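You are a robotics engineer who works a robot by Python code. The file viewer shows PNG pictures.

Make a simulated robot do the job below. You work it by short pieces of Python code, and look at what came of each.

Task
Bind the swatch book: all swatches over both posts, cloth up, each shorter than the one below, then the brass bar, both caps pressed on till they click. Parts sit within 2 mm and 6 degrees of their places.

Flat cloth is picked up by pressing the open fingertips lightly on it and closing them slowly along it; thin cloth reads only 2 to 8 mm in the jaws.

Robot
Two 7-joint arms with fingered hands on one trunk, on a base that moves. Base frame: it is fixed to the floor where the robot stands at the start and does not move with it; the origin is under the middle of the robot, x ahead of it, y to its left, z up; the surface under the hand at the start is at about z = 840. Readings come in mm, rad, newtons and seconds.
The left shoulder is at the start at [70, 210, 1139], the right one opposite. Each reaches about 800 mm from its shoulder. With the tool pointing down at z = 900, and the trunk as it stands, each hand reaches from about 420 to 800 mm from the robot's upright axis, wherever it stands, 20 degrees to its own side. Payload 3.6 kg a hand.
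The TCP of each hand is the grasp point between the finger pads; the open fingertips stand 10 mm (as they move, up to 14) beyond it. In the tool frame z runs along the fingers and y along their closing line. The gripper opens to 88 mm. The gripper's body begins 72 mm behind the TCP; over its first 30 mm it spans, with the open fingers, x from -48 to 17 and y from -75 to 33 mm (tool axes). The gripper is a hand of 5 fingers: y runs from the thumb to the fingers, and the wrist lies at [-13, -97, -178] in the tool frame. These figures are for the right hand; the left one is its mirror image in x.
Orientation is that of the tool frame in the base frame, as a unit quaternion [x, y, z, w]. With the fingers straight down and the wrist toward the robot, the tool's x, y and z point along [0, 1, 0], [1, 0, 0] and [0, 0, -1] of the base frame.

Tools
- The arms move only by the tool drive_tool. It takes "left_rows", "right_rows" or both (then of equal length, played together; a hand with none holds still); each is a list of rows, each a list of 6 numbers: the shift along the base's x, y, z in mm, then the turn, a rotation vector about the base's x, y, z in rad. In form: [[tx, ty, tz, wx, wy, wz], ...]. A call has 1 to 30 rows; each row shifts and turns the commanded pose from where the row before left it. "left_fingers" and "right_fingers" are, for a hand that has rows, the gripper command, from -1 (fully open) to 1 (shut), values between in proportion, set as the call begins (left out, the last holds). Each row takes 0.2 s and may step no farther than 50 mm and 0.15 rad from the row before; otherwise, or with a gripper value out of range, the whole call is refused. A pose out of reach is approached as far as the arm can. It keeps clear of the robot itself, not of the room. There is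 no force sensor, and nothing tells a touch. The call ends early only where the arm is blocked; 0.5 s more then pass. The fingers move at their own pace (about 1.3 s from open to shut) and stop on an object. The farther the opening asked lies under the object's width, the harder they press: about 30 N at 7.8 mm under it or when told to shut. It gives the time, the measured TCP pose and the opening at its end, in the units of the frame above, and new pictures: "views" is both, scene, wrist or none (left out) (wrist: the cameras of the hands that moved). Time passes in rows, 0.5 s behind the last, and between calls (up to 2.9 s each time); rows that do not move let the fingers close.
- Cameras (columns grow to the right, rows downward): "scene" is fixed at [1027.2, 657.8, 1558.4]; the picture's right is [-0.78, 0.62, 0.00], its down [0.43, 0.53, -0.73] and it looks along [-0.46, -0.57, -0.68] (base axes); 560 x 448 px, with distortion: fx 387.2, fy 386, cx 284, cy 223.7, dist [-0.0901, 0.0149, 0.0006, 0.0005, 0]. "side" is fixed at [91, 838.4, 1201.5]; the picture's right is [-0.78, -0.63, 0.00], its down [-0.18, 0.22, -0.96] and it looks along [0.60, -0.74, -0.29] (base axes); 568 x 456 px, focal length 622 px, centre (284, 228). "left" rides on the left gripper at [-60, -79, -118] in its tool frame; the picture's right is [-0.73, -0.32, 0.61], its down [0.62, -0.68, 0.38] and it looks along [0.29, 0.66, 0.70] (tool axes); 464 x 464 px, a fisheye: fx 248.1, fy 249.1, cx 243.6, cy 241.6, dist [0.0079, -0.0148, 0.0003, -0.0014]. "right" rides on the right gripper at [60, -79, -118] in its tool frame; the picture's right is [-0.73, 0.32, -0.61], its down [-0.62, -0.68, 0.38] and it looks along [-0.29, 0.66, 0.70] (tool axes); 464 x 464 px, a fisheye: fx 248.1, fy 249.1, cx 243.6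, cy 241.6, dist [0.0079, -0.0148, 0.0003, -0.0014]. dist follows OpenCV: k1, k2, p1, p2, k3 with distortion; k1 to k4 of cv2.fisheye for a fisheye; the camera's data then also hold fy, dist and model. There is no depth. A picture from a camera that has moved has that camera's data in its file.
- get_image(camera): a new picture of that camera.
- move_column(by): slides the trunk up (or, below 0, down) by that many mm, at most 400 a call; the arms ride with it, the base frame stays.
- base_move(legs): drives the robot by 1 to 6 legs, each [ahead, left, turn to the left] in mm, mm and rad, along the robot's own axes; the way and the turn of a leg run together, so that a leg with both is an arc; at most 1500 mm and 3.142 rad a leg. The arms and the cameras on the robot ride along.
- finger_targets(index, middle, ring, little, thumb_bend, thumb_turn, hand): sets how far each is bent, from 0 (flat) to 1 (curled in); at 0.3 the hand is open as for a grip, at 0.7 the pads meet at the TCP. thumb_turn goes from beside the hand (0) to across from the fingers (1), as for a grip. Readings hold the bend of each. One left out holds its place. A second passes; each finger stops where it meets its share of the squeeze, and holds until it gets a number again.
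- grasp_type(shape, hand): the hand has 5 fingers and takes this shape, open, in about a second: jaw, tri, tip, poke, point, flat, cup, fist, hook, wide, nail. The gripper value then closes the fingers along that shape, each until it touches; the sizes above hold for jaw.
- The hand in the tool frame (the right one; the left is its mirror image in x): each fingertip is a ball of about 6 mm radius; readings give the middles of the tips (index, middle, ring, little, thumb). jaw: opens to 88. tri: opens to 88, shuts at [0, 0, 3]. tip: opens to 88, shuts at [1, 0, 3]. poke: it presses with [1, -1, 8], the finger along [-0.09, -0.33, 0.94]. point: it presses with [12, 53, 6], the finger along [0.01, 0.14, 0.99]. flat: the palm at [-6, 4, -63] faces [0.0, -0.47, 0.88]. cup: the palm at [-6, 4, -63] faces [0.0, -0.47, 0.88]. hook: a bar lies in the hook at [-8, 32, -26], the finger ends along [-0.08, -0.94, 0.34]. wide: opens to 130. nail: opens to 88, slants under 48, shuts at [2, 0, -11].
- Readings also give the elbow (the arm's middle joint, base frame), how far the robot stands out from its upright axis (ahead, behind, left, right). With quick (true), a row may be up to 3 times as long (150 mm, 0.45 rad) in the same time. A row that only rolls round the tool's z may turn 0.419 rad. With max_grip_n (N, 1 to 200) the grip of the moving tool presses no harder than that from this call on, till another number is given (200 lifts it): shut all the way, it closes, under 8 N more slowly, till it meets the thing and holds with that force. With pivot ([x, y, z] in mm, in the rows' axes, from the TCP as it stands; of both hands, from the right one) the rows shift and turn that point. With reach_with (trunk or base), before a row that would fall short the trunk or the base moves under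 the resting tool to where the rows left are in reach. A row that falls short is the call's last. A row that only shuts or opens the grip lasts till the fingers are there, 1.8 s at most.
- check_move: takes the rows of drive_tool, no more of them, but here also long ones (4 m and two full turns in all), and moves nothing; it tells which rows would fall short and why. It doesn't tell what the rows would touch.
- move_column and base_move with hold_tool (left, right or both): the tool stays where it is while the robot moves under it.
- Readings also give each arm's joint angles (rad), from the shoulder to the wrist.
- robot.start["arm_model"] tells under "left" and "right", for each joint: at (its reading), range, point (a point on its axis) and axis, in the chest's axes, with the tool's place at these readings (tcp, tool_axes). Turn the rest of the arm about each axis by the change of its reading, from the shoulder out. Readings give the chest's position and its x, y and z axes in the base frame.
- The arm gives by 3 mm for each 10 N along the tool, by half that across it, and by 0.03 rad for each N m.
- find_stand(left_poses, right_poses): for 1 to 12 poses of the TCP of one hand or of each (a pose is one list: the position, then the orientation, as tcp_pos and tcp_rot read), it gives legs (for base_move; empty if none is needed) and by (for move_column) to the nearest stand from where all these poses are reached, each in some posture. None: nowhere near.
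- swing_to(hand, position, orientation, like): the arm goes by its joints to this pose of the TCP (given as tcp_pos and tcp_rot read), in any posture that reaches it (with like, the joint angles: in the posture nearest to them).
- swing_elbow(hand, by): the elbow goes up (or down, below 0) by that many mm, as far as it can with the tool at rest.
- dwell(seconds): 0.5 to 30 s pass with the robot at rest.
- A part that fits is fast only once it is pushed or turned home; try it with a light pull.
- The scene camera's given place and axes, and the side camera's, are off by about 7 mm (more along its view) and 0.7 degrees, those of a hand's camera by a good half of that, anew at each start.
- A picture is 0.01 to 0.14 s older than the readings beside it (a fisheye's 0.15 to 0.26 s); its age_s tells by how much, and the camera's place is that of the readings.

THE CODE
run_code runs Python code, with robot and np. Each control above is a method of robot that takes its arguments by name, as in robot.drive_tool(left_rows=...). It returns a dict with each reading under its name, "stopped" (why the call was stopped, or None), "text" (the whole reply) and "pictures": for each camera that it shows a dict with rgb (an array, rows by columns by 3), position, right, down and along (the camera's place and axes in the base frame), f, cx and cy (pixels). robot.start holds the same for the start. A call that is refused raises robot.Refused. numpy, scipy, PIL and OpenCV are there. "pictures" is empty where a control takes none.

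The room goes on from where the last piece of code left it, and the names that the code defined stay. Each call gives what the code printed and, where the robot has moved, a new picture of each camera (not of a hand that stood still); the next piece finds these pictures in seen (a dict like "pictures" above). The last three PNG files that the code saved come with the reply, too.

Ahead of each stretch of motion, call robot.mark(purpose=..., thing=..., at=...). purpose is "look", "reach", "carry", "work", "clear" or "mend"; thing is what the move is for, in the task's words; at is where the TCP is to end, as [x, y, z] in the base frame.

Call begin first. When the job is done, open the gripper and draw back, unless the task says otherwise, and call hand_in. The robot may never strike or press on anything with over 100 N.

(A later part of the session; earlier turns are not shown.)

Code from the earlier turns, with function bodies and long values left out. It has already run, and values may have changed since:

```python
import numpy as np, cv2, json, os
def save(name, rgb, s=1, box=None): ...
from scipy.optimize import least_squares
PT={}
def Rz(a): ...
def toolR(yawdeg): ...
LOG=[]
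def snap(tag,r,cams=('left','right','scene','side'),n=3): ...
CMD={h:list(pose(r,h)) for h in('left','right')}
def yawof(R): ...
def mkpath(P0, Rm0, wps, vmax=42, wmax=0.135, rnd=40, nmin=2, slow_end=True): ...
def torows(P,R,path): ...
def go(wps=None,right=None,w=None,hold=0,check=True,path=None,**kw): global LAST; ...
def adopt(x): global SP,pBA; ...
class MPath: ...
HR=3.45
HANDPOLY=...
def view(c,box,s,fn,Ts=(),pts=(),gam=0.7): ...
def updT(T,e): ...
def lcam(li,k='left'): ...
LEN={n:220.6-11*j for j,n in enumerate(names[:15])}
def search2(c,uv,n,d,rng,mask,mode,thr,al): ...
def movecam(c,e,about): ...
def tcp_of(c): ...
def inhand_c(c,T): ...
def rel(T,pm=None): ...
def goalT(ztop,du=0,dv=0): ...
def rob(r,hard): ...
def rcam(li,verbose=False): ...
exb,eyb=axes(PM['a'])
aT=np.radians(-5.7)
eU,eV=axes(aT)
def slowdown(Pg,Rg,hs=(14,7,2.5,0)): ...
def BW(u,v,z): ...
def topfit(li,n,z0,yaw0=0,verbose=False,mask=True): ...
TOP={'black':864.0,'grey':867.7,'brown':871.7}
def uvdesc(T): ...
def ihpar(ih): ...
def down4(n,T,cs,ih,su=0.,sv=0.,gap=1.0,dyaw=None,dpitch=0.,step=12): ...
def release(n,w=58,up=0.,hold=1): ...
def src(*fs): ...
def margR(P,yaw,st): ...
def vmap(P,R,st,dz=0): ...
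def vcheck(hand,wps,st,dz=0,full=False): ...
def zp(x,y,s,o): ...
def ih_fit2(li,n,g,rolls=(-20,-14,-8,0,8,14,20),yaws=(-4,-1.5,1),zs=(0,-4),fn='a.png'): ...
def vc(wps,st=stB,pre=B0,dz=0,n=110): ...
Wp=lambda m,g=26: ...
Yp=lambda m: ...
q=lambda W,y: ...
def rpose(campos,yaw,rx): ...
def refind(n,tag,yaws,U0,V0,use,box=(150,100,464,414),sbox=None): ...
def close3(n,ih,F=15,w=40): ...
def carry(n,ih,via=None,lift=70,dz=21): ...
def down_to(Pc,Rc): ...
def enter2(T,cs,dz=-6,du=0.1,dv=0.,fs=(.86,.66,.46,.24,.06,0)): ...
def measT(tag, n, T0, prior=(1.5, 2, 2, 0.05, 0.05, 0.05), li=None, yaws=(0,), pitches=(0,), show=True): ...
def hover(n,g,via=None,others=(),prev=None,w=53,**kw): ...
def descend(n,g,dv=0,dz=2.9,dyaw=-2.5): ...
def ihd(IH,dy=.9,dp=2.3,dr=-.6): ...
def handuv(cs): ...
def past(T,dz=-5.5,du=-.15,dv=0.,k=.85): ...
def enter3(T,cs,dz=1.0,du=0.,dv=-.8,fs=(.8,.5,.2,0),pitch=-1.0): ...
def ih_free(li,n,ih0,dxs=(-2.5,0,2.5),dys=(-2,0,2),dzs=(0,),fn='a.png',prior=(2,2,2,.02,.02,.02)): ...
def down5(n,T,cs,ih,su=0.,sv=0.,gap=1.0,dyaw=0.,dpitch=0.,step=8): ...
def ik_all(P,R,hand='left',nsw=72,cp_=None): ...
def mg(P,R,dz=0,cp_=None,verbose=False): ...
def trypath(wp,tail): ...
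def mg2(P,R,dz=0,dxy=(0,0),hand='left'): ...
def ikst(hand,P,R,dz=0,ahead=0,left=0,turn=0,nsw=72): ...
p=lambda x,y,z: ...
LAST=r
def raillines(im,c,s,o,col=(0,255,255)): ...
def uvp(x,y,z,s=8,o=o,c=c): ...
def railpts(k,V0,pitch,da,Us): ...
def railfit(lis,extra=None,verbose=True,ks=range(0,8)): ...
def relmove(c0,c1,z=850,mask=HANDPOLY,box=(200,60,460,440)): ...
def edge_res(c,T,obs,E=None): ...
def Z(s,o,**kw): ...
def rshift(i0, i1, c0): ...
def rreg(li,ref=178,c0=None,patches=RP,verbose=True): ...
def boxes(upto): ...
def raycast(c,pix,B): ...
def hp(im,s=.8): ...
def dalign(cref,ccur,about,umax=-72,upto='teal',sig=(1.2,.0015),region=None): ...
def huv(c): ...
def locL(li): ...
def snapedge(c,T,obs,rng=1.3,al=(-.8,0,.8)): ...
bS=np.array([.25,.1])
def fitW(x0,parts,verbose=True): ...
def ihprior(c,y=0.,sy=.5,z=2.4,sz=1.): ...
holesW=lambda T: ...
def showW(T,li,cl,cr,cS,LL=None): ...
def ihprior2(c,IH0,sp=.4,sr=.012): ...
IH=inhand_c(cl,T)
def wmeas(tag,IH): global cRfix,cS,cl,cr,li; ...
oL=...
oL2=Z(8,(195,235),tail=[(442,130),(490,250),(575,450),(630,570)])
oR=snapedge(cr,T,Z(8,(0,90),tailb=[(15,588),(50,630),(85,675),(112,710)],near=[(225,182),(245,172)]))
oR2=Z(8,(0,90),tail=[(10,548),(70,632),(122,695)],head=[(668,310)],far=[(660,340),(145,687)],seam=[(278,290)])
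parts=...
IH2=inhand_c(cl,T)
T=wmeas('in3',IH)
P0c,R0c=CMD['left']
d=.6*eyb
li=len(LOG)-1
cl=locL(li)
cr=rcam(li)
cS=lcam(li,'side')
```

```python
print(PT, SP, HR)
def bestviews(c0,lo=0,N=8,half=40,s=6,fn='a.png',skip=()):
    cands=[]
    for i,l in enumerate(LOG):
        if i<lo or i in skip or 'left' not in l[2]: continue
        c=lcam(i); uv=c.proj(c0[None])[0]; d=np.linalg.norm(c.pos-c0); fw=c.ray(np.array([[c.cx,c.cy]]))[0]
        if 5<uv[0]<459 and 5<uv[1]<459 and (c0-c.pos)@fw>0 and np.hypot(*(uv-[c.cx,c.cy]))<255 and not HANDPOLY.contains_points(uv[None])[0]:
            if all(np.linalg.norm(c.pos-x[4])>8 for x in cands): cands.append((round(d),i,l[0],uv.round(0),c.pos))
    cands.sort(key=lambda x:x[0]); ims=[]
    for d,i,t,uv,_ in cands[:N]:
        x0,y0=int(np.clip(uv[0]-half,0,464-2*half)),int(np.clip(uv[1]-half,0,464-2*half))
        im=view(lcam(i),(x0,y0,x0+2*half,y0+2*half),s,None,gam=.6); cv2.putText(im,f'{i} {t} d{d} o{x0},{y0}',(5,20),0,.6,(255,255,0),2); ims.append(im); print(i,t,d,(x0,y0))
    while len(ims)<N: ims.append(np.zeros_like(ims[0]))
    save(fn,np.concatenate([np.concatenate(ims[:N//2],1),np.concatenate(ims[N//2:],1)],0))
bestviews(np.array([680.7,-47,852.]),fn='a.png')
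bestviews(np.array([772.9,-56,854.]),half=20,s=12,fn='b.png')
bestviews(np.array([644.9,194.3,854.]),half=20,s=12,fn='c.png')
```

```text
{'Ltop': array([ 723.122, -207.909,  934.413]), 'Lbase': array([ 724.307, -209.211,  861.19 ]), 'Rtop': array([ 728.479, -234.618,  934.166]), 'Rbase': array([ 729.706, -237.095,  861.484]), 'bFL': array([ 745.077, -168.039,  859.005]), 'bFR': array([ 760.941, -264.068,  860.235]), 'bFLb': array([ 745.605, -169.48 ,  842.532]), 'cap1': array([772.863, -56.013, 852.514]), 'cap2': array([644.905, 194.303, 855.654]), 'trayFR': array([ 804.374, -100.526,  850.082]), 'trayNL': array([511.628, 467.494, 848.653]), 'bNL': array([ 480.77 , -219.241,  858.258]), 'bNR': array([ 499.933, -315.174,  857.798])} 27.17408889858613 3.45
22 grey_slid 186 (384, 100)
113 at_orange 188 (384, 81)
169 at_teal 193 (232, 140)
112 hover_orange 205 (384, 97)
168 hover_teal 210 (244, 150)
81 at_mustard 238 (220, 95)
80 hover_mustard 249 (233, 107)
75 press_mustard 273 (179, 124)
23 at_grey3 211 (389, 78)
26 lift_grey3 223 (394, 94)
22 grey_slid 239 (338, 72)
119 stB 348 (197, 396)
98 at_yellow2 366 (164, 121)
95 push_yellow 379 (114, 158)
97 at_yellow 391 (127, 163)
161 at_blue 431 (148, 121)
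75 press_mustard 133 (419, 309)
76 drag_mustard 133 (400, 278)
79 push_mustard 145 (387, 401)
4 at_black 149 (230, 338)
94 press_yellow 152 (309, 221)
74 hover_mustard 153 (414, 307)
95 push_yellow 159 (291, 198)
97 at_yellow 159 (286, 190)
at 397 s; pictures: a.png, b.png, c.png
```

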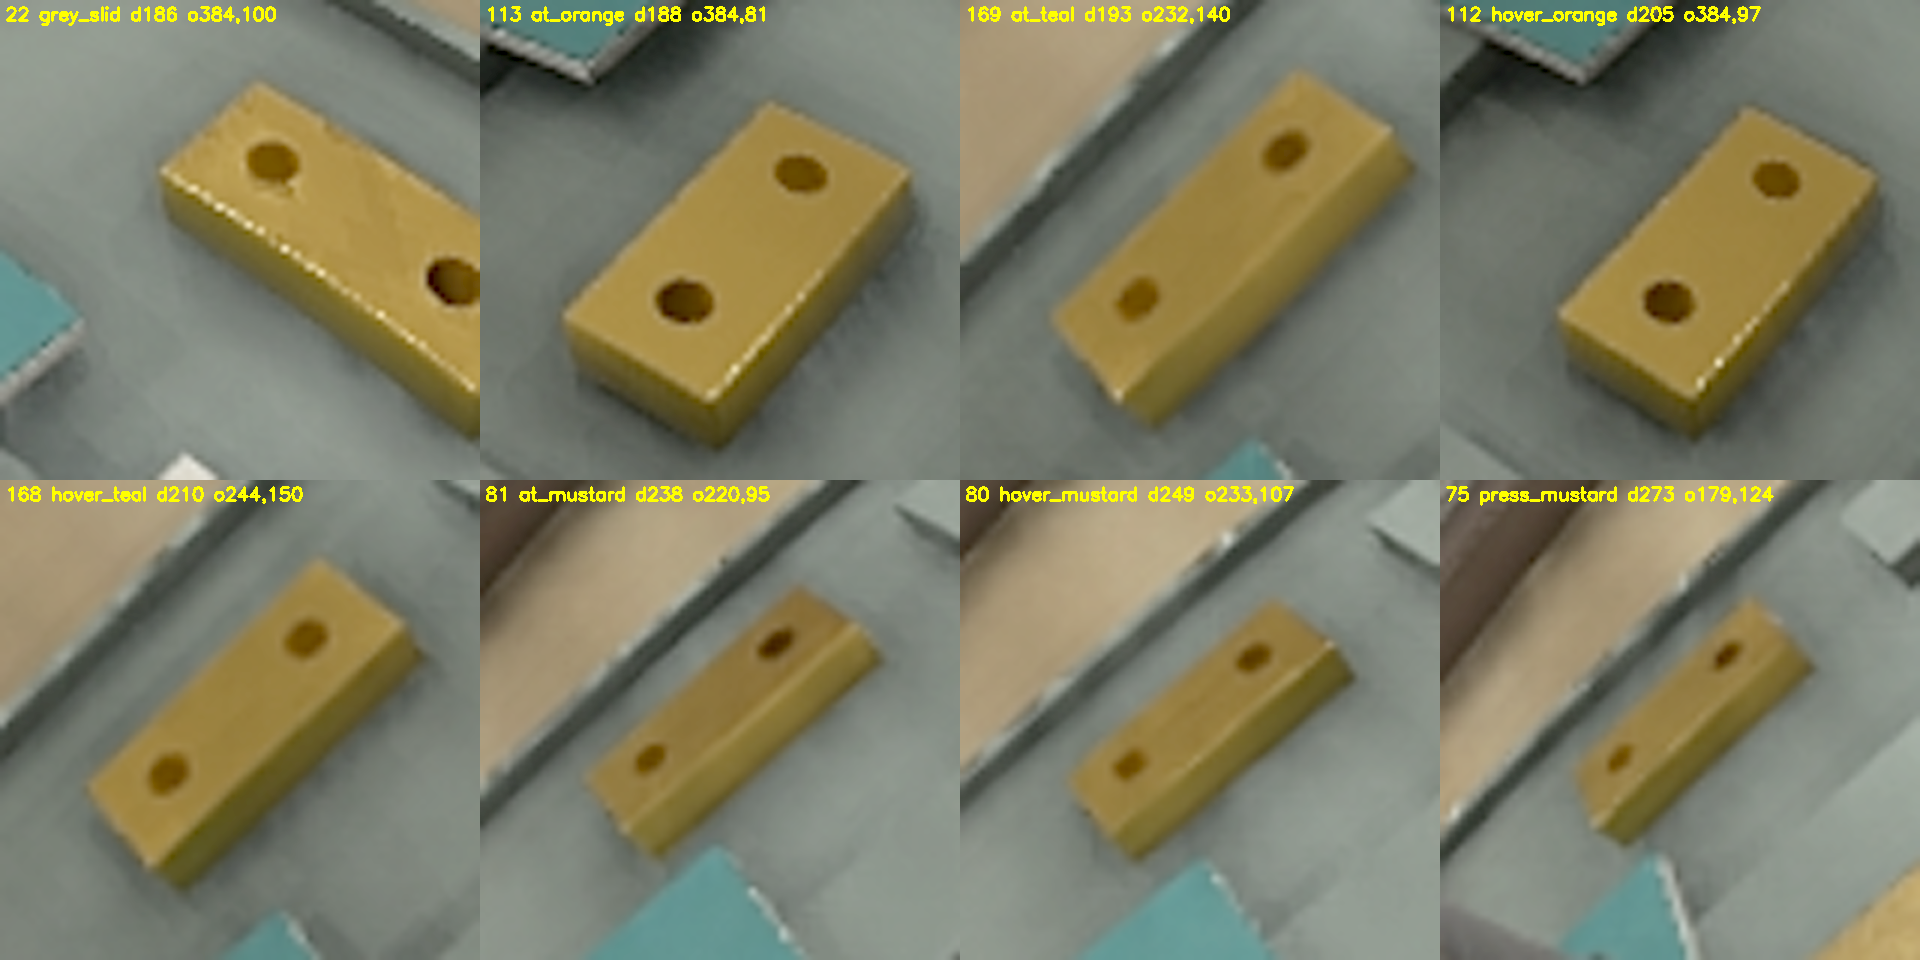

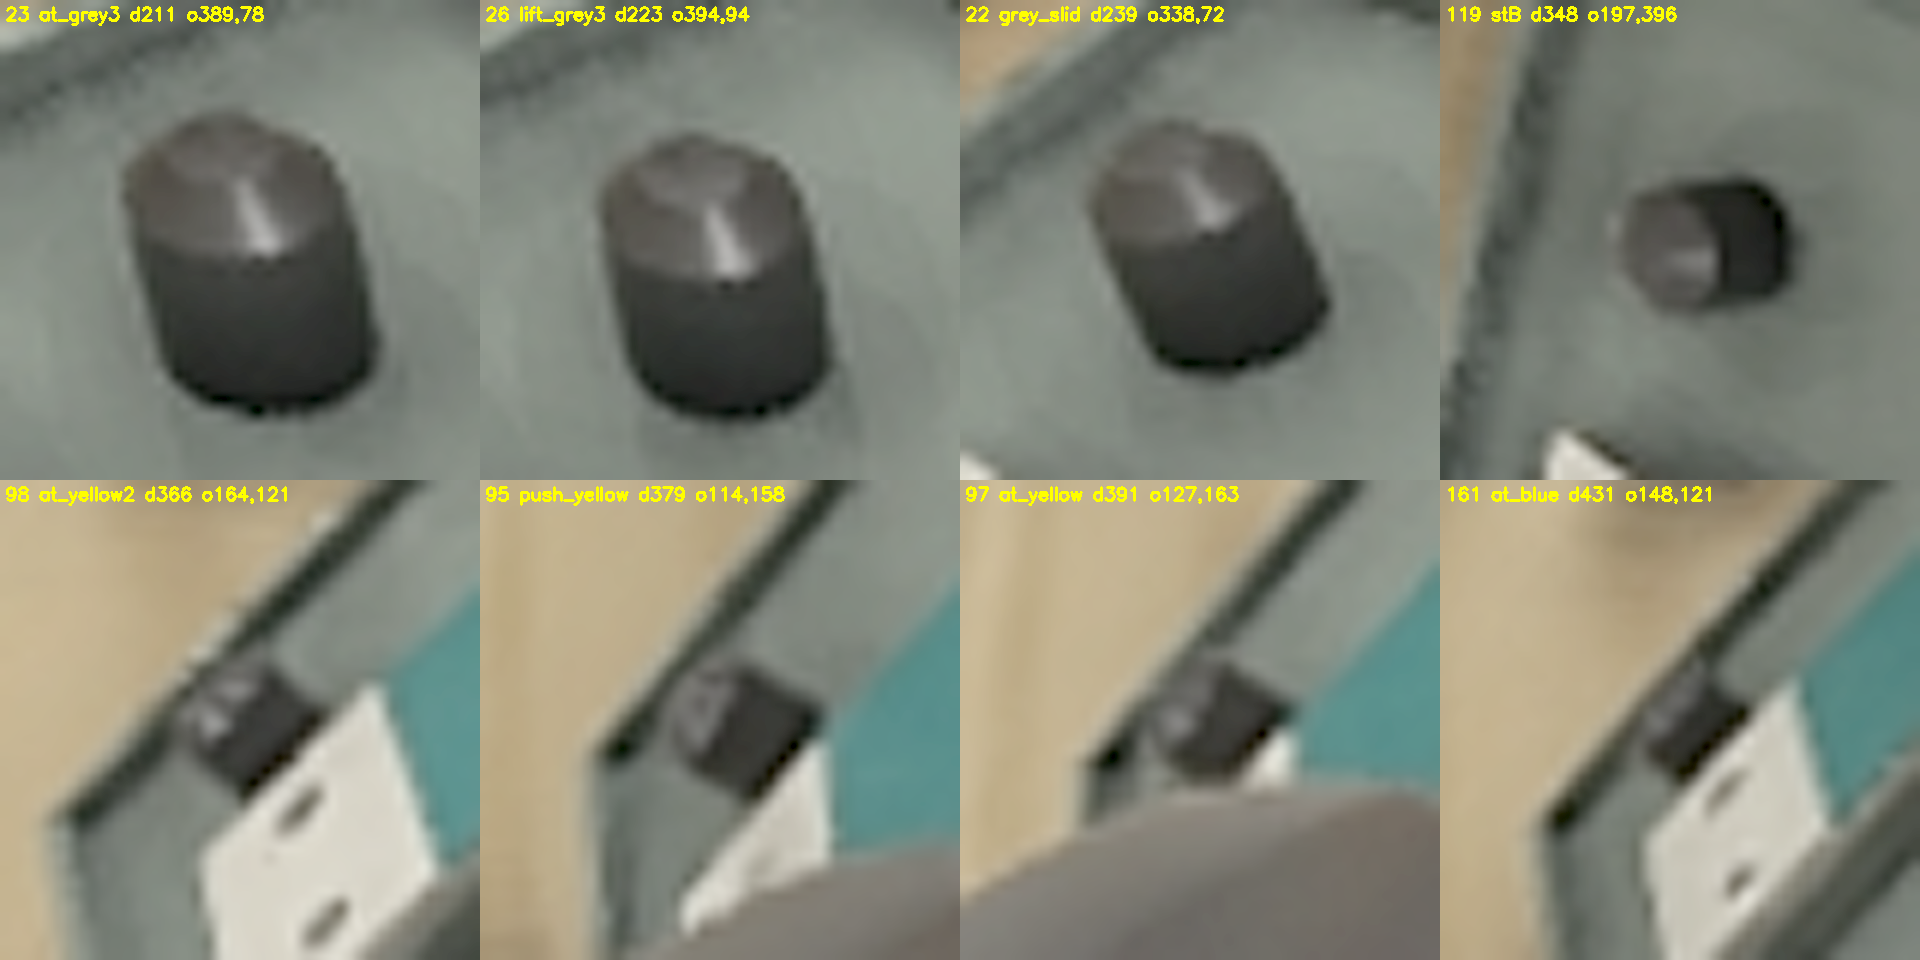

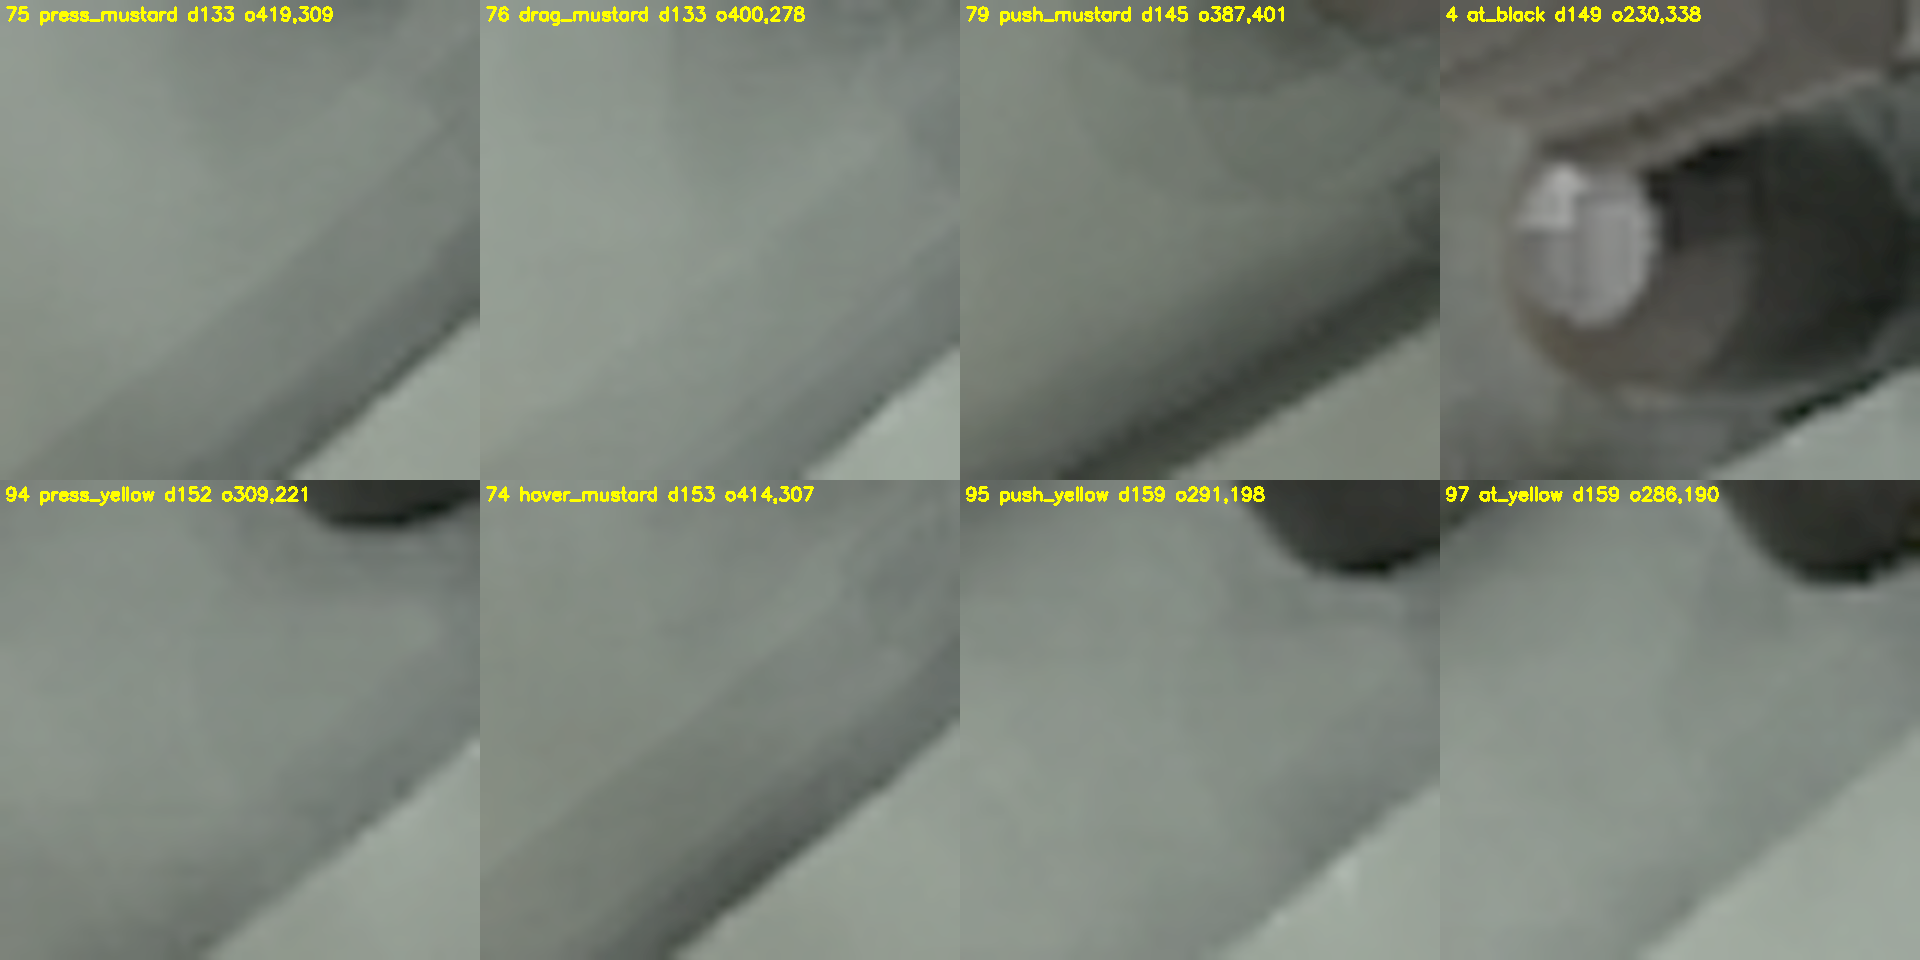

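```python
BV={113:((384,81),(480,0),[(770,102),(909,173),(712,401),(565,315)],[(722,447)],[(801,174),(685,301)]),
112:((384,97),(1440,0),[(1750,106),(1877,178),(1692,398),(1559,316)],[(1694,436)],[(1777,180),(1669,302)]),
169:((232,140),(960,0),[(1301,68),(1393,130),(1120,403),(1052,317)],[(1416,168),(1153,430)],[(1286,150),(1137,299)]),
168:((244,150),(0,480),[(322,558),(405,623),(152,866),(86,790)],[(428,655),(183,889)],[(306,639),(168,774)])}
def barpts(d):
    l,w,h=d; cs=np.array([[sx*w/2,sy*l/2,0] for sx in(1,-1) for sy in(1,-1)]); return cs,cs-[0,0,h],np.array([[0,SP/2,0],[0,-SP/2,0]])
def f(x):
    r=[]
    for j,(i,(o,t,top,bot,hol)) in enumerate(BV.items()):
        c=movecam(lcam(i),np.r_[x[7+3*j:10+3*j],0,0,0],np.zeros(3)); Rb=Rz(x[3]); tb=x[:3]+([0,-1.3,0] if i<120 else [0,0,0])
        for M,pp in zip(barpts(x[4:7]),(top,bot,hol)):
            uv=c.proj(M@Rb.T+tb)
            for a,b in pp: q_=zp(a-t[0],b-t[1],6,o); r+=list((uv[np.linalg.norm(uv-q_,axis=1).argmin()]-q_)/(.2 if len(M)==2 else .4))
    return np.r_[r,x[7:]/.9]
s=least_squares(f,np.r_[680.7,-46,854.4,aT+np.pi/2,49,22,9,np.zeros(12)]); print(s.x.round(2),np.degrees(s.x[3]),np.sqrt(np.diag(np.linalg.inv(s.jac.T@s.jac)))[:7].round(2),np.abs(s.fun).max())
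BARP=s.x[:4].copy(); BD=s.x[4:7].copy(); print('UV',BARP[:3]@eU,BARP[:3]@eV)
bestviews(np.array([627,180,854.]),lo=90,half=20,s=12,fn='c.png')
```

```text
[679.58 -46.44 853.84   1.47  47.26  21.15   7.67  -0.24  -0.49   0.4   -0.63  -0.05   0.11   0.78  -0.45   0.3    0.09   0.98  -0.8 ] 84.32610672005329 [0.49 0.51 0.58 0.   0.2  0.19 0.21] 1.7778969510175102
UV 680.8359282062579 21.286871128100813
94 press_yellow 161 (315, 187)
143 at_pink 162 (229, 424)
95 push_yellow 168 (297, 166)
97 at_yellow 170 (293, 160)
92 hover_yellow 171 (319, 195)
96 hover_yellow2 177 (299, 170)
142 hover_pink 179 (241, 418)
98 at_yellow2 196 (378, 86)
at 397 s; pictures: c.png
```

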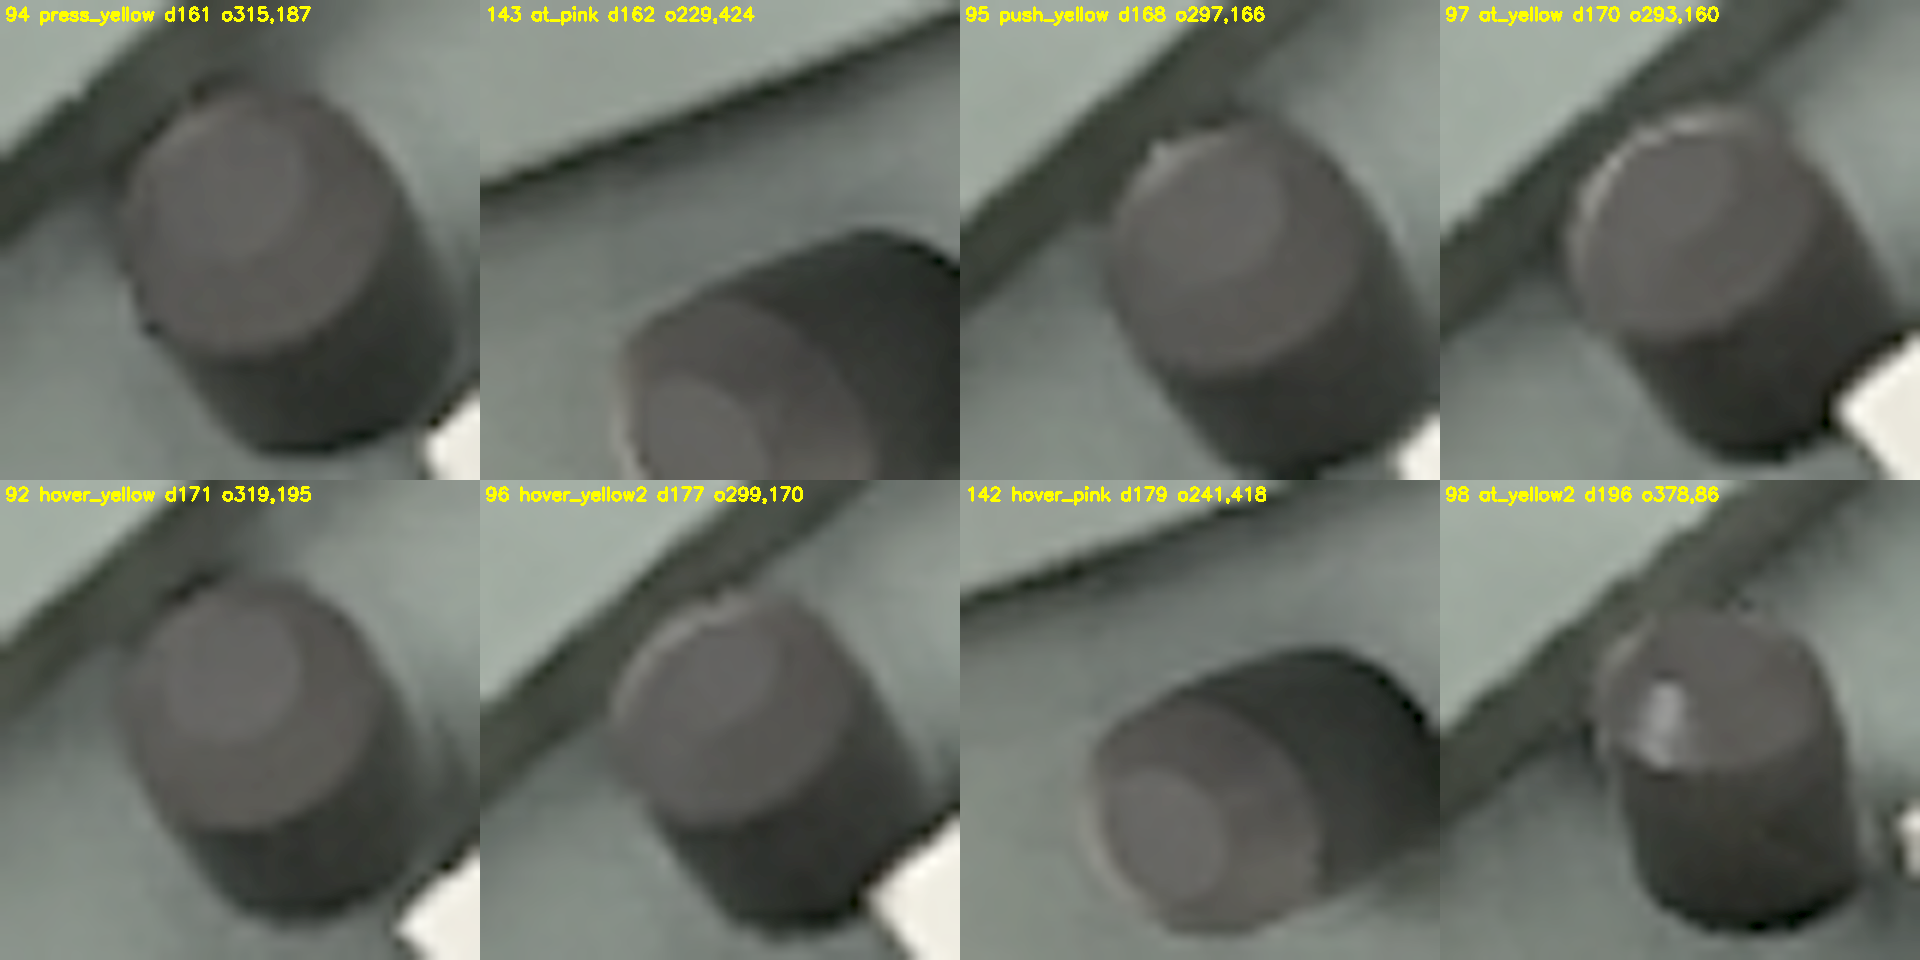

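```python
Wb=np.r_[BARP[:2],856.6]-1.7*eV; yg=-5.7; P0c,R0c=CMD['left']
wp=[(np.r_[(P0c-4*exb)[:2],975],yawof(R0c)+4),(Wb+[0,-8,75],yg-8),(Wb+[0,0,42],yg)]
path=mkpath(P0c,R0c,wp,vmax=48,wmax=0.143,rnd=28)+slowdown(Wb+[0,0,20],toolR(yg))
print(np.array([np.r_[p,yawof(R)] for p,R in path]).round(0)); t=robot.check_move(left_rows=torows(*CMD['left'],path+[(Wb,toolR(yg))]))['text']; print(t); print(mg2(Wb,toolR(yg)))
assert t.startswith('every')
robot.mark(purpose='reach',thing='brass bar',at=[float(v) for v in Wb])
go(path=path,w=55,hold=1); snap('hover_bar',LAST); li=len(LOG)-1; print(LAST['left_joint angles'])
def drawbar(im,c,T,s,o,col=(255,0,0)):
    top,bot,hol=barpts(BD)
    def poly(pts):
        uv=(c.proj(np.array(pts)@T[0].T+T[1])-np.array(o)+.5)*s-.5; cv2.polylines(im,[np.round(uv*16).astype(np.int32)],False,col,1,cv2.LINE_AA,4)
    for M in (top,bot):
        for a,b in ((0,1),(1,3),(3,2),(2,0)): poly(M[a]+(M[b]-M[a])*np.linspace(0,1,8)[:,None])
    for a in range(4): poly([top[a],bot[a]])
    for h in hol: poly([h+[HR*np.cos(a),HR*np.sin(a),0] for a in np.linspace(0,2*np.pi,24)])
Tb=(Rz(BARP[3]),BARP[:3].copy()); c=lcam(li); im=view(c,(190,210,330,380),7,None); drawbar(im,c,Tb,7,(190,210)); save('a.png',im)
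cRfix=rreg(li); T_,c_=topfit(li,'white',914.2,0); print('white',rel(T_).round(2)); view(c_,(0,90,110,230),8,'b.png',[(T_,LEN['white'])]);
```

```text
[[ 689. -228.  936.  -77.]
 [ 686. -225.  963.  -74.]
 [ 685. -210.  969.  -68.]
 [ 684. -188.  965.  -60.]
 [ 683. -165.  959.  -52.]
 [ 683. -143.  953.  -44.]
 [ 682. -121.  948.  -36.]
 [ 681.  -98.  942.  -29.]
 [ 680.  -76.  936.  -21.]
 [ 680.  -57.  925.  -13.]
 [ 679.  -50.  907.   -8.]
 [ 679.  -48.  899.   -6.]
 [ 679.  -48.  891.   -6.]
 [ 679.  -48.  884.   -6.]
 [ 679.  -48.  879.   -6.]
 [ 679.  -48.  877.   -6.]]
every row is in reach
left fingertips at the last pose, as now bent (base frame): [[712.0, -56.0, 855.0], [714.0, -43.0, 854.0], [716.0, -28.0, 858.0], [719.0, -17.0, 869.0], [643.0, -44.0, 856.0]]
(0.15, 27, 391, [1.35, 0.38, -2.38, 1.92, 0.35, -1.26, 2.35])
t=400.8 left pos [678.5 -47.5 879.3] cmd [679.41 -48.13 876.6 ] yaw -5.68/-5.70 zaxis [ 0.001 -0.004] w 54.9 stopped None
[1.145, 0.585, -2.039, 2.004, 0.258, -1.386, 2.044]
[[-0.17, 0.66, 0.96], [-0.32, 0.72, 0.84], [0.04, 0.24, 0.98], [-0.28, -0.16, 0.76], [-0.05, 0.45, 0.97], [-0.07, 0.36, 0.99], [0.06, 0.53, 0.98], [-0.73, 1.47, 0.9]]
[0.63 0.68 0.21] [-0.4  0.5 -0.7] [[-0.03, -0.01], [0.05, 0.03], [-0.15, -0.13], [0.11, 0.14], [-0.0, 0.02], [0.02, 0.03], [-0.17, 0.38], [0.49, -0.47]]
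white [ -0.29  -0.1  -18.97  -1.16   0.04   0.  ]
at 401 s; pictures: scene, left, side, a.png, b.png
```

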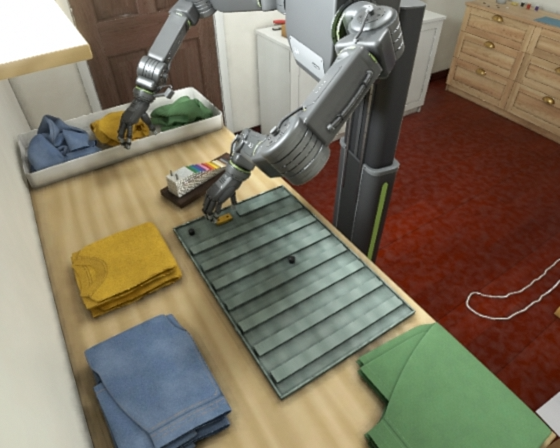

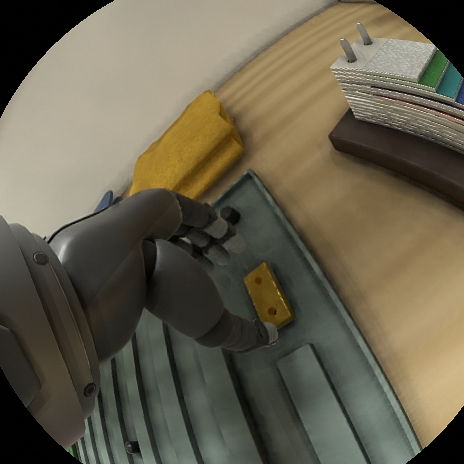

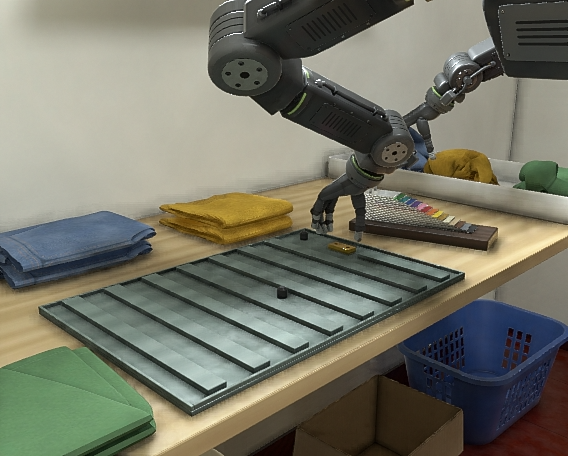

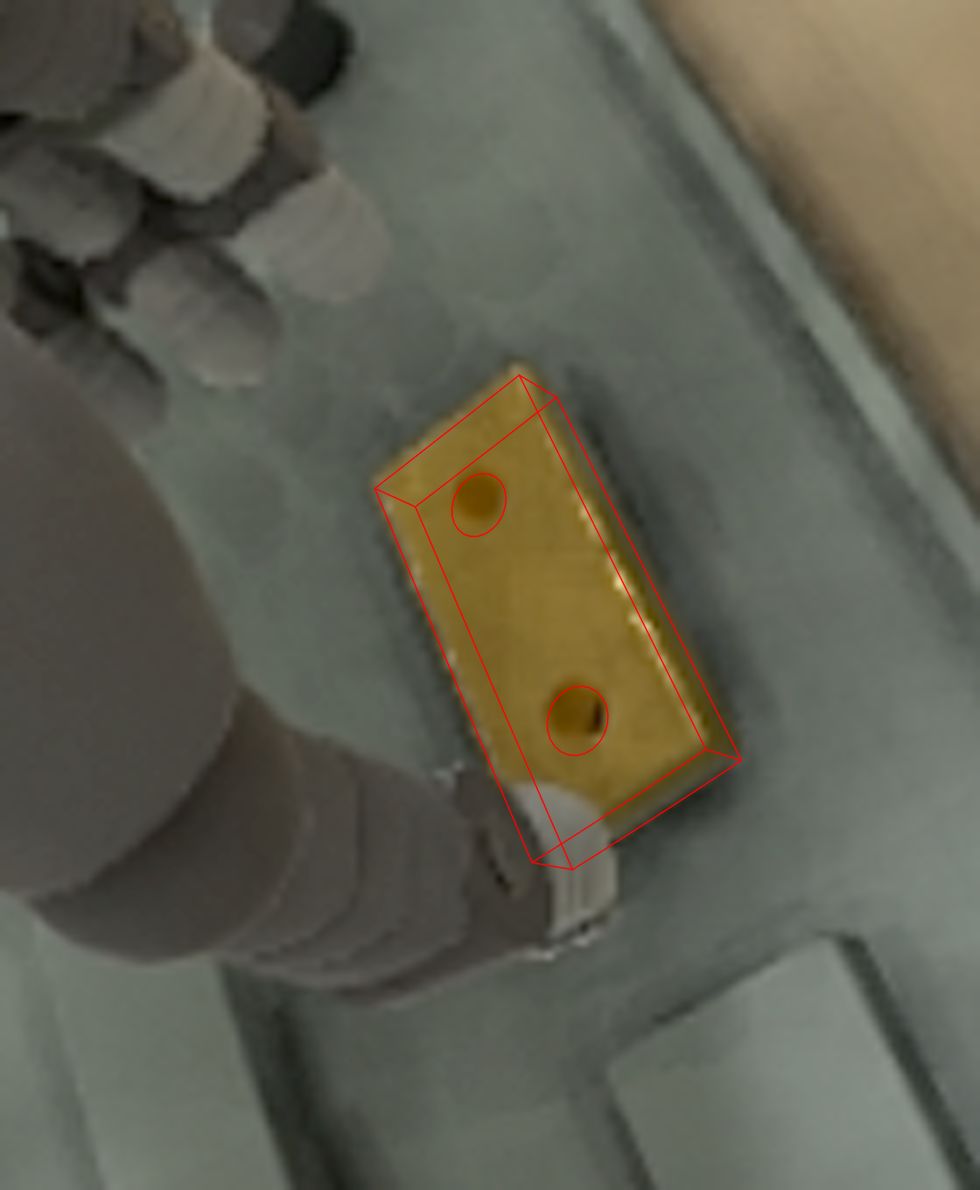

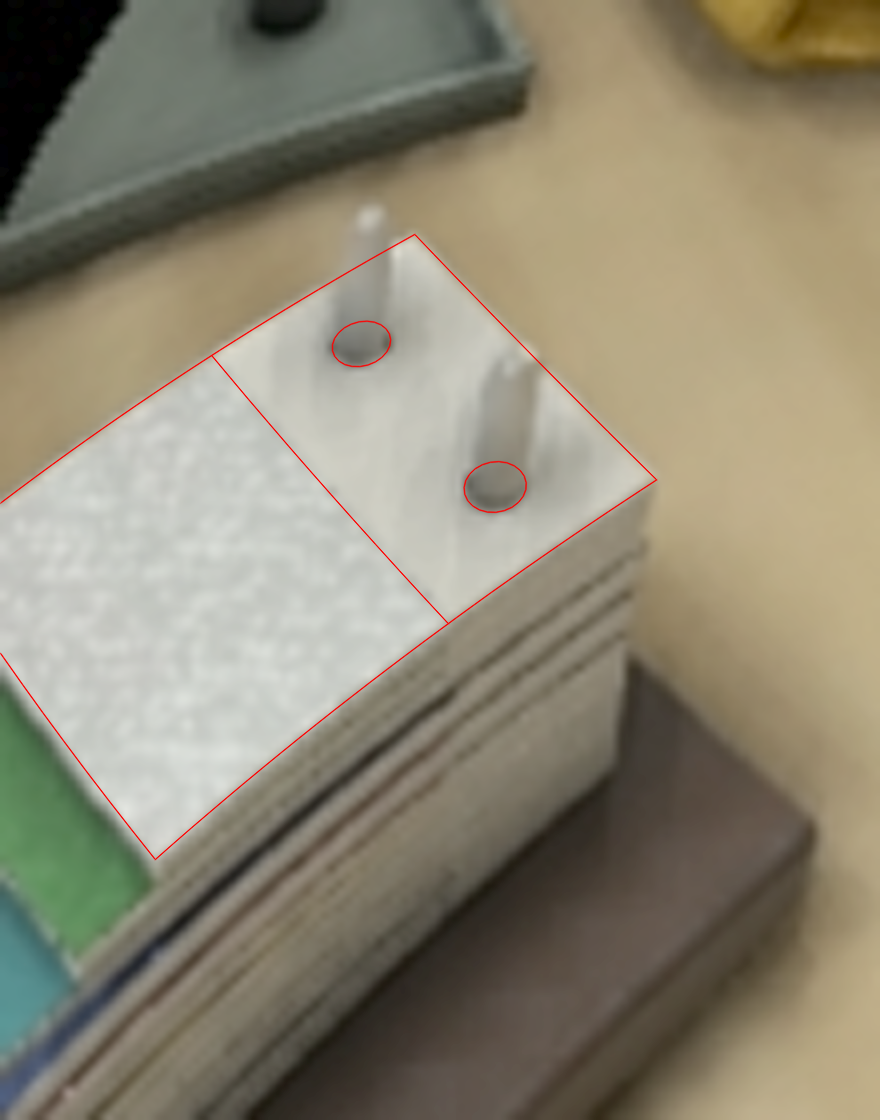

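```python
def barfeats(c,T,rng,mask=None,holes=True,extra=None):
    l,w,h=BD; R,t=T; cl_=R.T@(c.pos-t); F=[]
    for ax,half,oth in ((0,w/2,l/2),(1,l/2,w/2)):
        for sg in (1,-1):
            vis=sg*cl_[ax]>half
            for q_ in np.arange(-oth+1.5,oth-1.4,1.5):
                p=np.zeros(3); p[ax]=sg*half; p[1-ax]=q_; p[2]=-h if vis else 0; tg=np.zeros(3); tg[1-ax]=1; o=np.zeros(3); o[ax]=sg
                if vis: o[2]=-1
                F.append((p,tg,o,(1+ax*2+(sg<0))*(1 if not vis else -1)))
    Pm,tg,ou=[np.array([f[i] for f in F],float) for i in range(3)]; tag=np.array([f[3] for f in F])
    uv=c.proj(Pm@R.T+t); d=c.proj((Pm+.3*tg)@R.T+t)-uv; d/=np.linalg.norm(d,axis=1,keepdims=True); nn=np.c_[-d[:,1],d[:,0]]; nn*=np.sign(((c.proj((Pm+.3*ou)@R.T+t)-uv)*nn).sum(1))[:,None]
    ok,m,nn=search2(c,uv,nn,d,rng,mask,None,9,(-.8,0,.8))
    if extra is not None: ok&=extra(uv,tag)
    out=[Pm[ok],m[ok],nn[ok],np.where(tag[ok]<0,.7,.4),tag[ok]]
    if holes:
        a=np.arange(0,2*np.pi,np.pi/8); o=np.c_[np.cos(a),np.sin(a),0*a]
        for sg in (holes if holes is not True else (1,-1)):
            Ph=np.array([0,sg*SP/2,0])+BHR*o; uv=c.proj(Ph@R.T+t); d=c.proj((Ph+.2*np.c_[-o[:,1],o[:,0],0*a])@R.T+t)-uv; d/=np.linalg.norm(d,axis=1,keepdims=True); n2=np.c_[-d[:,1],d[:,0]]; n2*=np.sign(((c.proj((Ph+.3*o)@R.T+t)-uv)*n2).sum(1))[:,None]
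            ok,m,n2=search2(c,uv,n2,d*.3,min(rng,2),mask,None,12,(-.8,0,.8))
            out=[np.concatenate([x,y]) for x,y in zip(out,[Ph[ok],m[ok],n2[ok],np.full(ok.sum(),.35),np.full(ok.sum(),5+(sg<0))])]
    return out
BHR=3.3
def barfit(views,T0,prior=(3,3,3,.03,.03,.03),rngs=(3,2,1.3,1.3),more=None,verbose=True):
    x=np.zeros(6)
    for rng in rngs:
        T=updT(T0,x); FS=[barfeats(v['c'],T,rng,v.get('mask'),v.get('holes',True),v.get('extra')) for v in views]
        res=lambda T,v,F:((v['c'].proj(F[0]@T[0].T+T[1])-F[1])*F[2]).sum(1) if len(F[0]) else np.zeros(0)
        def f(x):
            T=updT(T0,x); return np.r_[rob(np.concatenate([res(T,v,F)/F[3] for v,F in zip(views,FS)]),rng<2)*.7,x/prior,more(T) if more else []]
        s=least_squares(f,x,x_scale=[1,1,1,.01,.01,.01]); x=s.x
    T=updT(T0,x)
    if verbose:
        for v,F in zip(views,FS): a=res(T,v,F); print('   ',{int(k):(int((F[4]==k).sum()),round(float(np.median(a[F[4]==k])),2),round(float(np.std(a[F[4]==k])),2)) for k in sorted(set(F[4]))})
        sg=np.sqrt(np.diag(np.linalg.inv(s.jac.T@s.jac))); print('    sigma',sg[:3].round(2),np.degrees(sg[3:]).round(2))
    return T,FS
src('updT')
Tb,FS=barfit([dict(c=c,mask=HANDPOLY)],(Rz(BARP[3]),BARP[:3].copy()),prior=(3,3,1.,.002,.002,.03)); print(Tb[1].round(2),uvdesc(Tb)); ih=inhand_c(c,Tb); print('bar in tool',ih[1].round(2),ihpar(ih).round(2),'TCP',tcp_of(c)[0].round(2))
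im=view(c,(190,210,330,380),7,None); drawbar(im,c,Tb,7,(190,210))
for m_ in FS[0][1]: cv2.circle(im,(int((m_[0]-190+.5)*7),int((m_[1]-210+.5)*7)),2,(0,255,0),-1)
save('a.png',im); print('rail end',uvp(607,1075,853.3,7,(190,210),c),uvp(833,938,853.3,7,(190,210),c))
```

```text
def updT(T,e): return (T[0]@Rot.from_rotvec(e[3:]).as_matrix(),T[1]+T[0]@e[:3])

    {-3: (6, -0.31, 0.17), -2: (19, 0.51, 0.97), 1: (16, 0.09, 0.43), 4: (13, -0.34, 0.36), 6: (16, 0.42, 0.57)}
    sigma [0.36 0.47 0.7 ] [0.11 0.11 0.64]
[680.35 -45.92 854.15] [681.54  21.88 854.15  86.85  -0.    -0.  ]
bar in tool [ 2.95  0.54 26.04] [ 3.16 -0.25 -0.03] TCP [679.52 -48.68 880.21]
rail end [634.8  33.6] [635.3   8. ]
at 401 s; pictures: a.png
```

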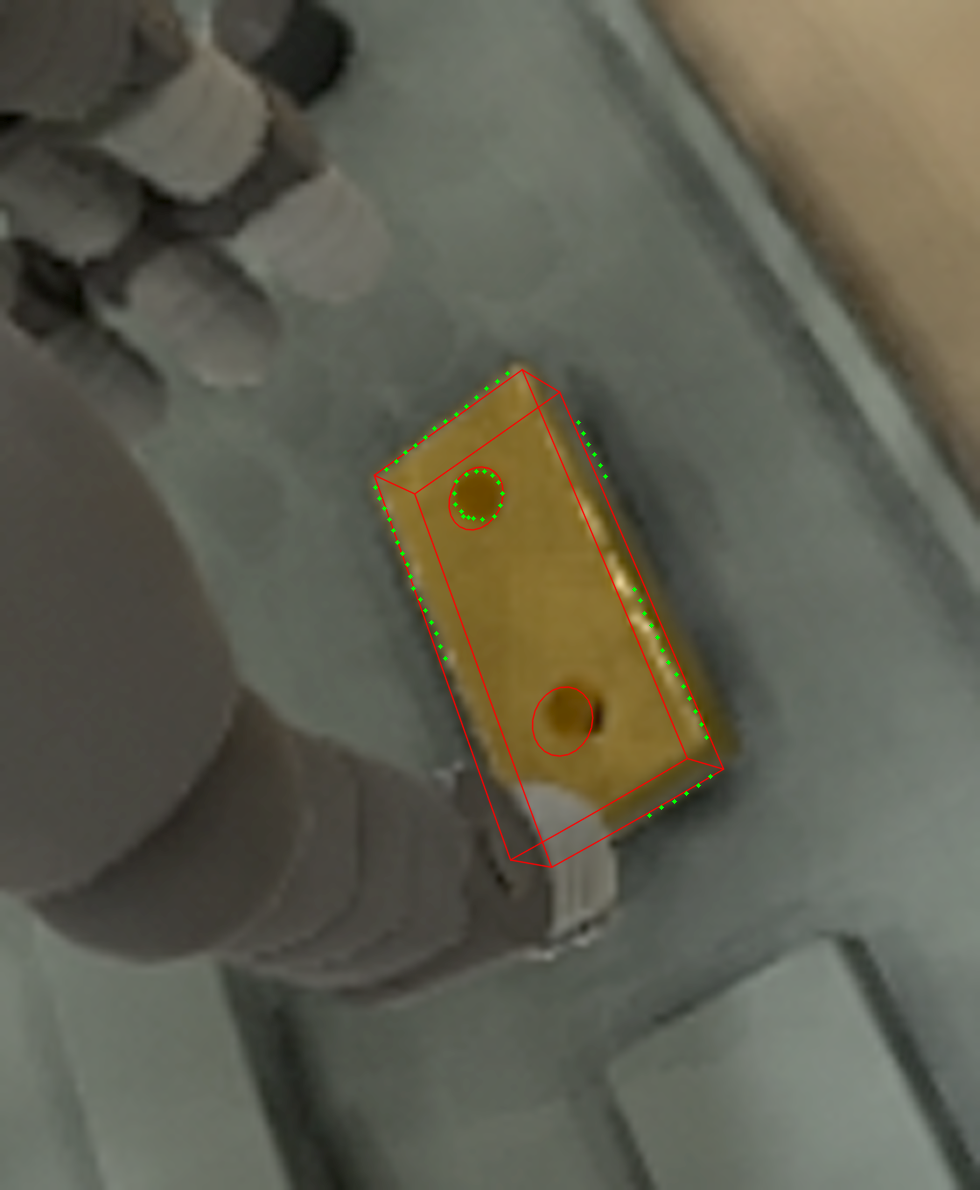

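```python
def chroma(c):
    im=np.asarray(c.rgb,float); y=(im[...,0]-im[...,2])/(im.sum(2)+30); c2=c.copy(); c2.rgb=np.repeat((y*400)[...,None],3,2); return c2
def barfeats(c,T,rng,mask=None,holes=True,extra=None):
    l,w,h=BD; R,t=T; cl_=R.T@(c.pos-t); F=[]
    for ax,half,oth in ((0,w/2,l/2),(1,l/2,w/2)):
        for sg in (1,-1):
            vis=sg*cl_[ax]>half
            for q_ in np.arange(-oth+1.5,oth-1.4,1.5):
                p=np.zeros(3); p[ax]=sg*half; p[1-ax]=q_; p[2]=-h if vis else 0; tg=np.zeros(3); tg[1-ax]=1; o=np.zeros(3); o[ax]=sg
                if vis: o[2]=-1
                F.append((p,tg,o,(1+ax*2+(sg<0))*(1 if not vis else -1)))
    Pm,tg,ou=[np.array([f[i] for f in F],float) for i in range(3)]; tag=np.array([f[3] for f in F])
    uv=c.proj(Pm@R.T+t); d=c.proj((Pm+.3*tg)@R.T+t)-uv; d/=np.linalg.norm(d,axis=1,keepdims=True); nn=np.c_[-d[:,1],d[:,0]]; nn*=np.sign(((c.proj((Pm+.3*ou)@R.T+t)-uv)*nn).sum(1))[:,None]
    ok,m,nn=search2(chroma(c),uv,nn,d,rng,mask,None,14,(-.8,0,.8))
    if extra is not None: ok&=extra(uv,tag)
    out=[Pm[ok],m[ok],nn[ok],np.where(tag[ok]<0,.6,.45),tag[ok]]
    if holes:
        a=np.arange(0,2*np.pi,np.pi/8); o=np.c_[np.cos(a),np.sin(a),0*a]; cg=c.copy(); cg.rgb=np.repeat(np.asarray(c.rgb,float)[...,1:2],3,2)
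        for sg in (holes if holes is not True else (1,-1)):
            Ph=np.array([0,sg*SP/2,0])+BHR*o; uv=c.proj(Ph@R.T+t); d=c.proj((Ph+.2*np.c_[-o[:,1],o[:,0],0*a])@R.T+t)-uv; d/=np.linalg.norm(d,axis=1,keepdims=True); n2=np.c_[-d[:,1],d[:,0]]; n2*=np.sign(((c.proj((Ph+.3*o)@R.T+t)-uv)*n2).sum(1))[:,None]
            ok,m,n2=search2(cg,uv,n2,d*.3,min(rng,2),mask,None,9,(-.8,0,.8))
            out=[np.concatenate([x,y]) for x,y in zip(out,[Ph[ok],m[ok],n2[ok],np.full(ok.sum(),.3),np.full(ok.sum(),5+(sg<0))])]
    return out
def polymask(polys):
    m=MPath([(0,0),(0,1),(1,0)]); m.m[:]=0
    for p in polys: cv2.fillPoly(m.m,[np.round(np.array(p)).astype(np.int32)],1)
    return m
mk=polymask([[zp(x,y,7,(190,210)) for x,y in ((430,760),(500,770),(570,780),(620,830),(630,960),(400,960))]])
for i,T0,m_ in ((li,(Rz(BARP[3]),BARP[:3]+[.7,.2,0]),mk),(113,(Rz(BARP[3]),BARP[:3]+[.6,-1.3,0]),None),(112,(Rz(BARP[3]),BARP[:3]+[.2,-1,-.3]),None),(169,(Rz(BARP[3]),BARP[:3]+[-.7,.4,0]),None),(168,(Rz(BARP[3]),BARP[:3]+[0,-1,.8]),None)):
    T_,FS=barfit([dict(c=lcam(i),mask=m_)],T0,prior=(3,3,1.,.002,.002,.03),rngs=(2,1.3,1.3)); print(i,uvdesc(T_))
    if i==li: Tb,F0=T_,FS[0]
ih=inhand_c(c,Tb); print('bar in tool',ih[1].round(2),ihpar(ih).round(2),'TCP',tcp_of(c)[0].round(2))
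im=view(c,(230,245,310,345),12,None); drawbar(im,c,Tb,12,(230,245))
for m_ in F0[1]: cv2.circle(im,(int((m_[0]-230+.5)*12),int((m_[1]-245+.5)*12)),2,(0,255,0),-1)
save('a.png',im)
```

```text
{-3: (9, 0.54, 0.34), -2: (30, 0.14, 0.27), 1: (22, -0.09, 0.69), 4: (13, -0.43, 0.46), 5: (16, 0.43, 0.61), 6: (14, 0.52, 0.86)}
    sigma [0.27 0.39 0.63] [0.11 0.11 0.42]
193 [682.38  21.84 853.38  91.06   0.01  -0.01]
    {-3: (13, -0.57, 0.53), -2: (30, -0.35, 0.3), 1: (30, -0.32, 0.3), 4: (13, 0.53, 0.25), 5: (16, -0.2, 0.28), 6: (16, -0.1, 0.09)}
    sigma [0.34 0.45 0.5 ] [0.11 0.11 0.32]
113 [679.46  19.44 855.28  90.3    0.03   0.04]
    {-3: (13, 0.11, 0.4), -2: (21, -0.47, 0.12), 1: (30, -0.63, 0.36), 4: (13, -0.16, 0.4), 5: (16, -0.1, 0.12), 6: (16, 0.01, 0.25)}
    sigma [0.35 0.44 0.57] [0.11 0.11 0.36]
112 [680.71  19.56 855.1   90.37   0.02   0.01]
    {-1: (30, -0.41, 0.2), 2: (30, 0.06, 0.12), 3: (13, 0.19, 0.27), 4: (13, -0.25, 0.48), 5: (16, 0.16, 0.31), 6: (16, 0.09, 0.48)}
    sigma [0.57 0.1  0.47] [0.11 0.11 0.42]
169 [680.25  22.74 854.36  90.03   0.    -0.  ]
    {-1: (30, -0.22, 0.12), 2: (30, 0.08, 0.16), 3: (13, -0.37, 0.33), 4: (13, -0.62, 0.27), 5: (16, 0.08, 0.27), 6: (16, -0.02, 0.24)}
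    sigma [0.58 0.11 0.55] [0.11 0.11 0.4 ]
168 [681.04  21.59 855.94  89.9    0.    -0.01]
bar in tool [ 2.9   1.37 26.81] [-1.04 -0.26 -0.01] TCP [679.52 -48.68 880.21]
at 401 s; pictures: a.png
```

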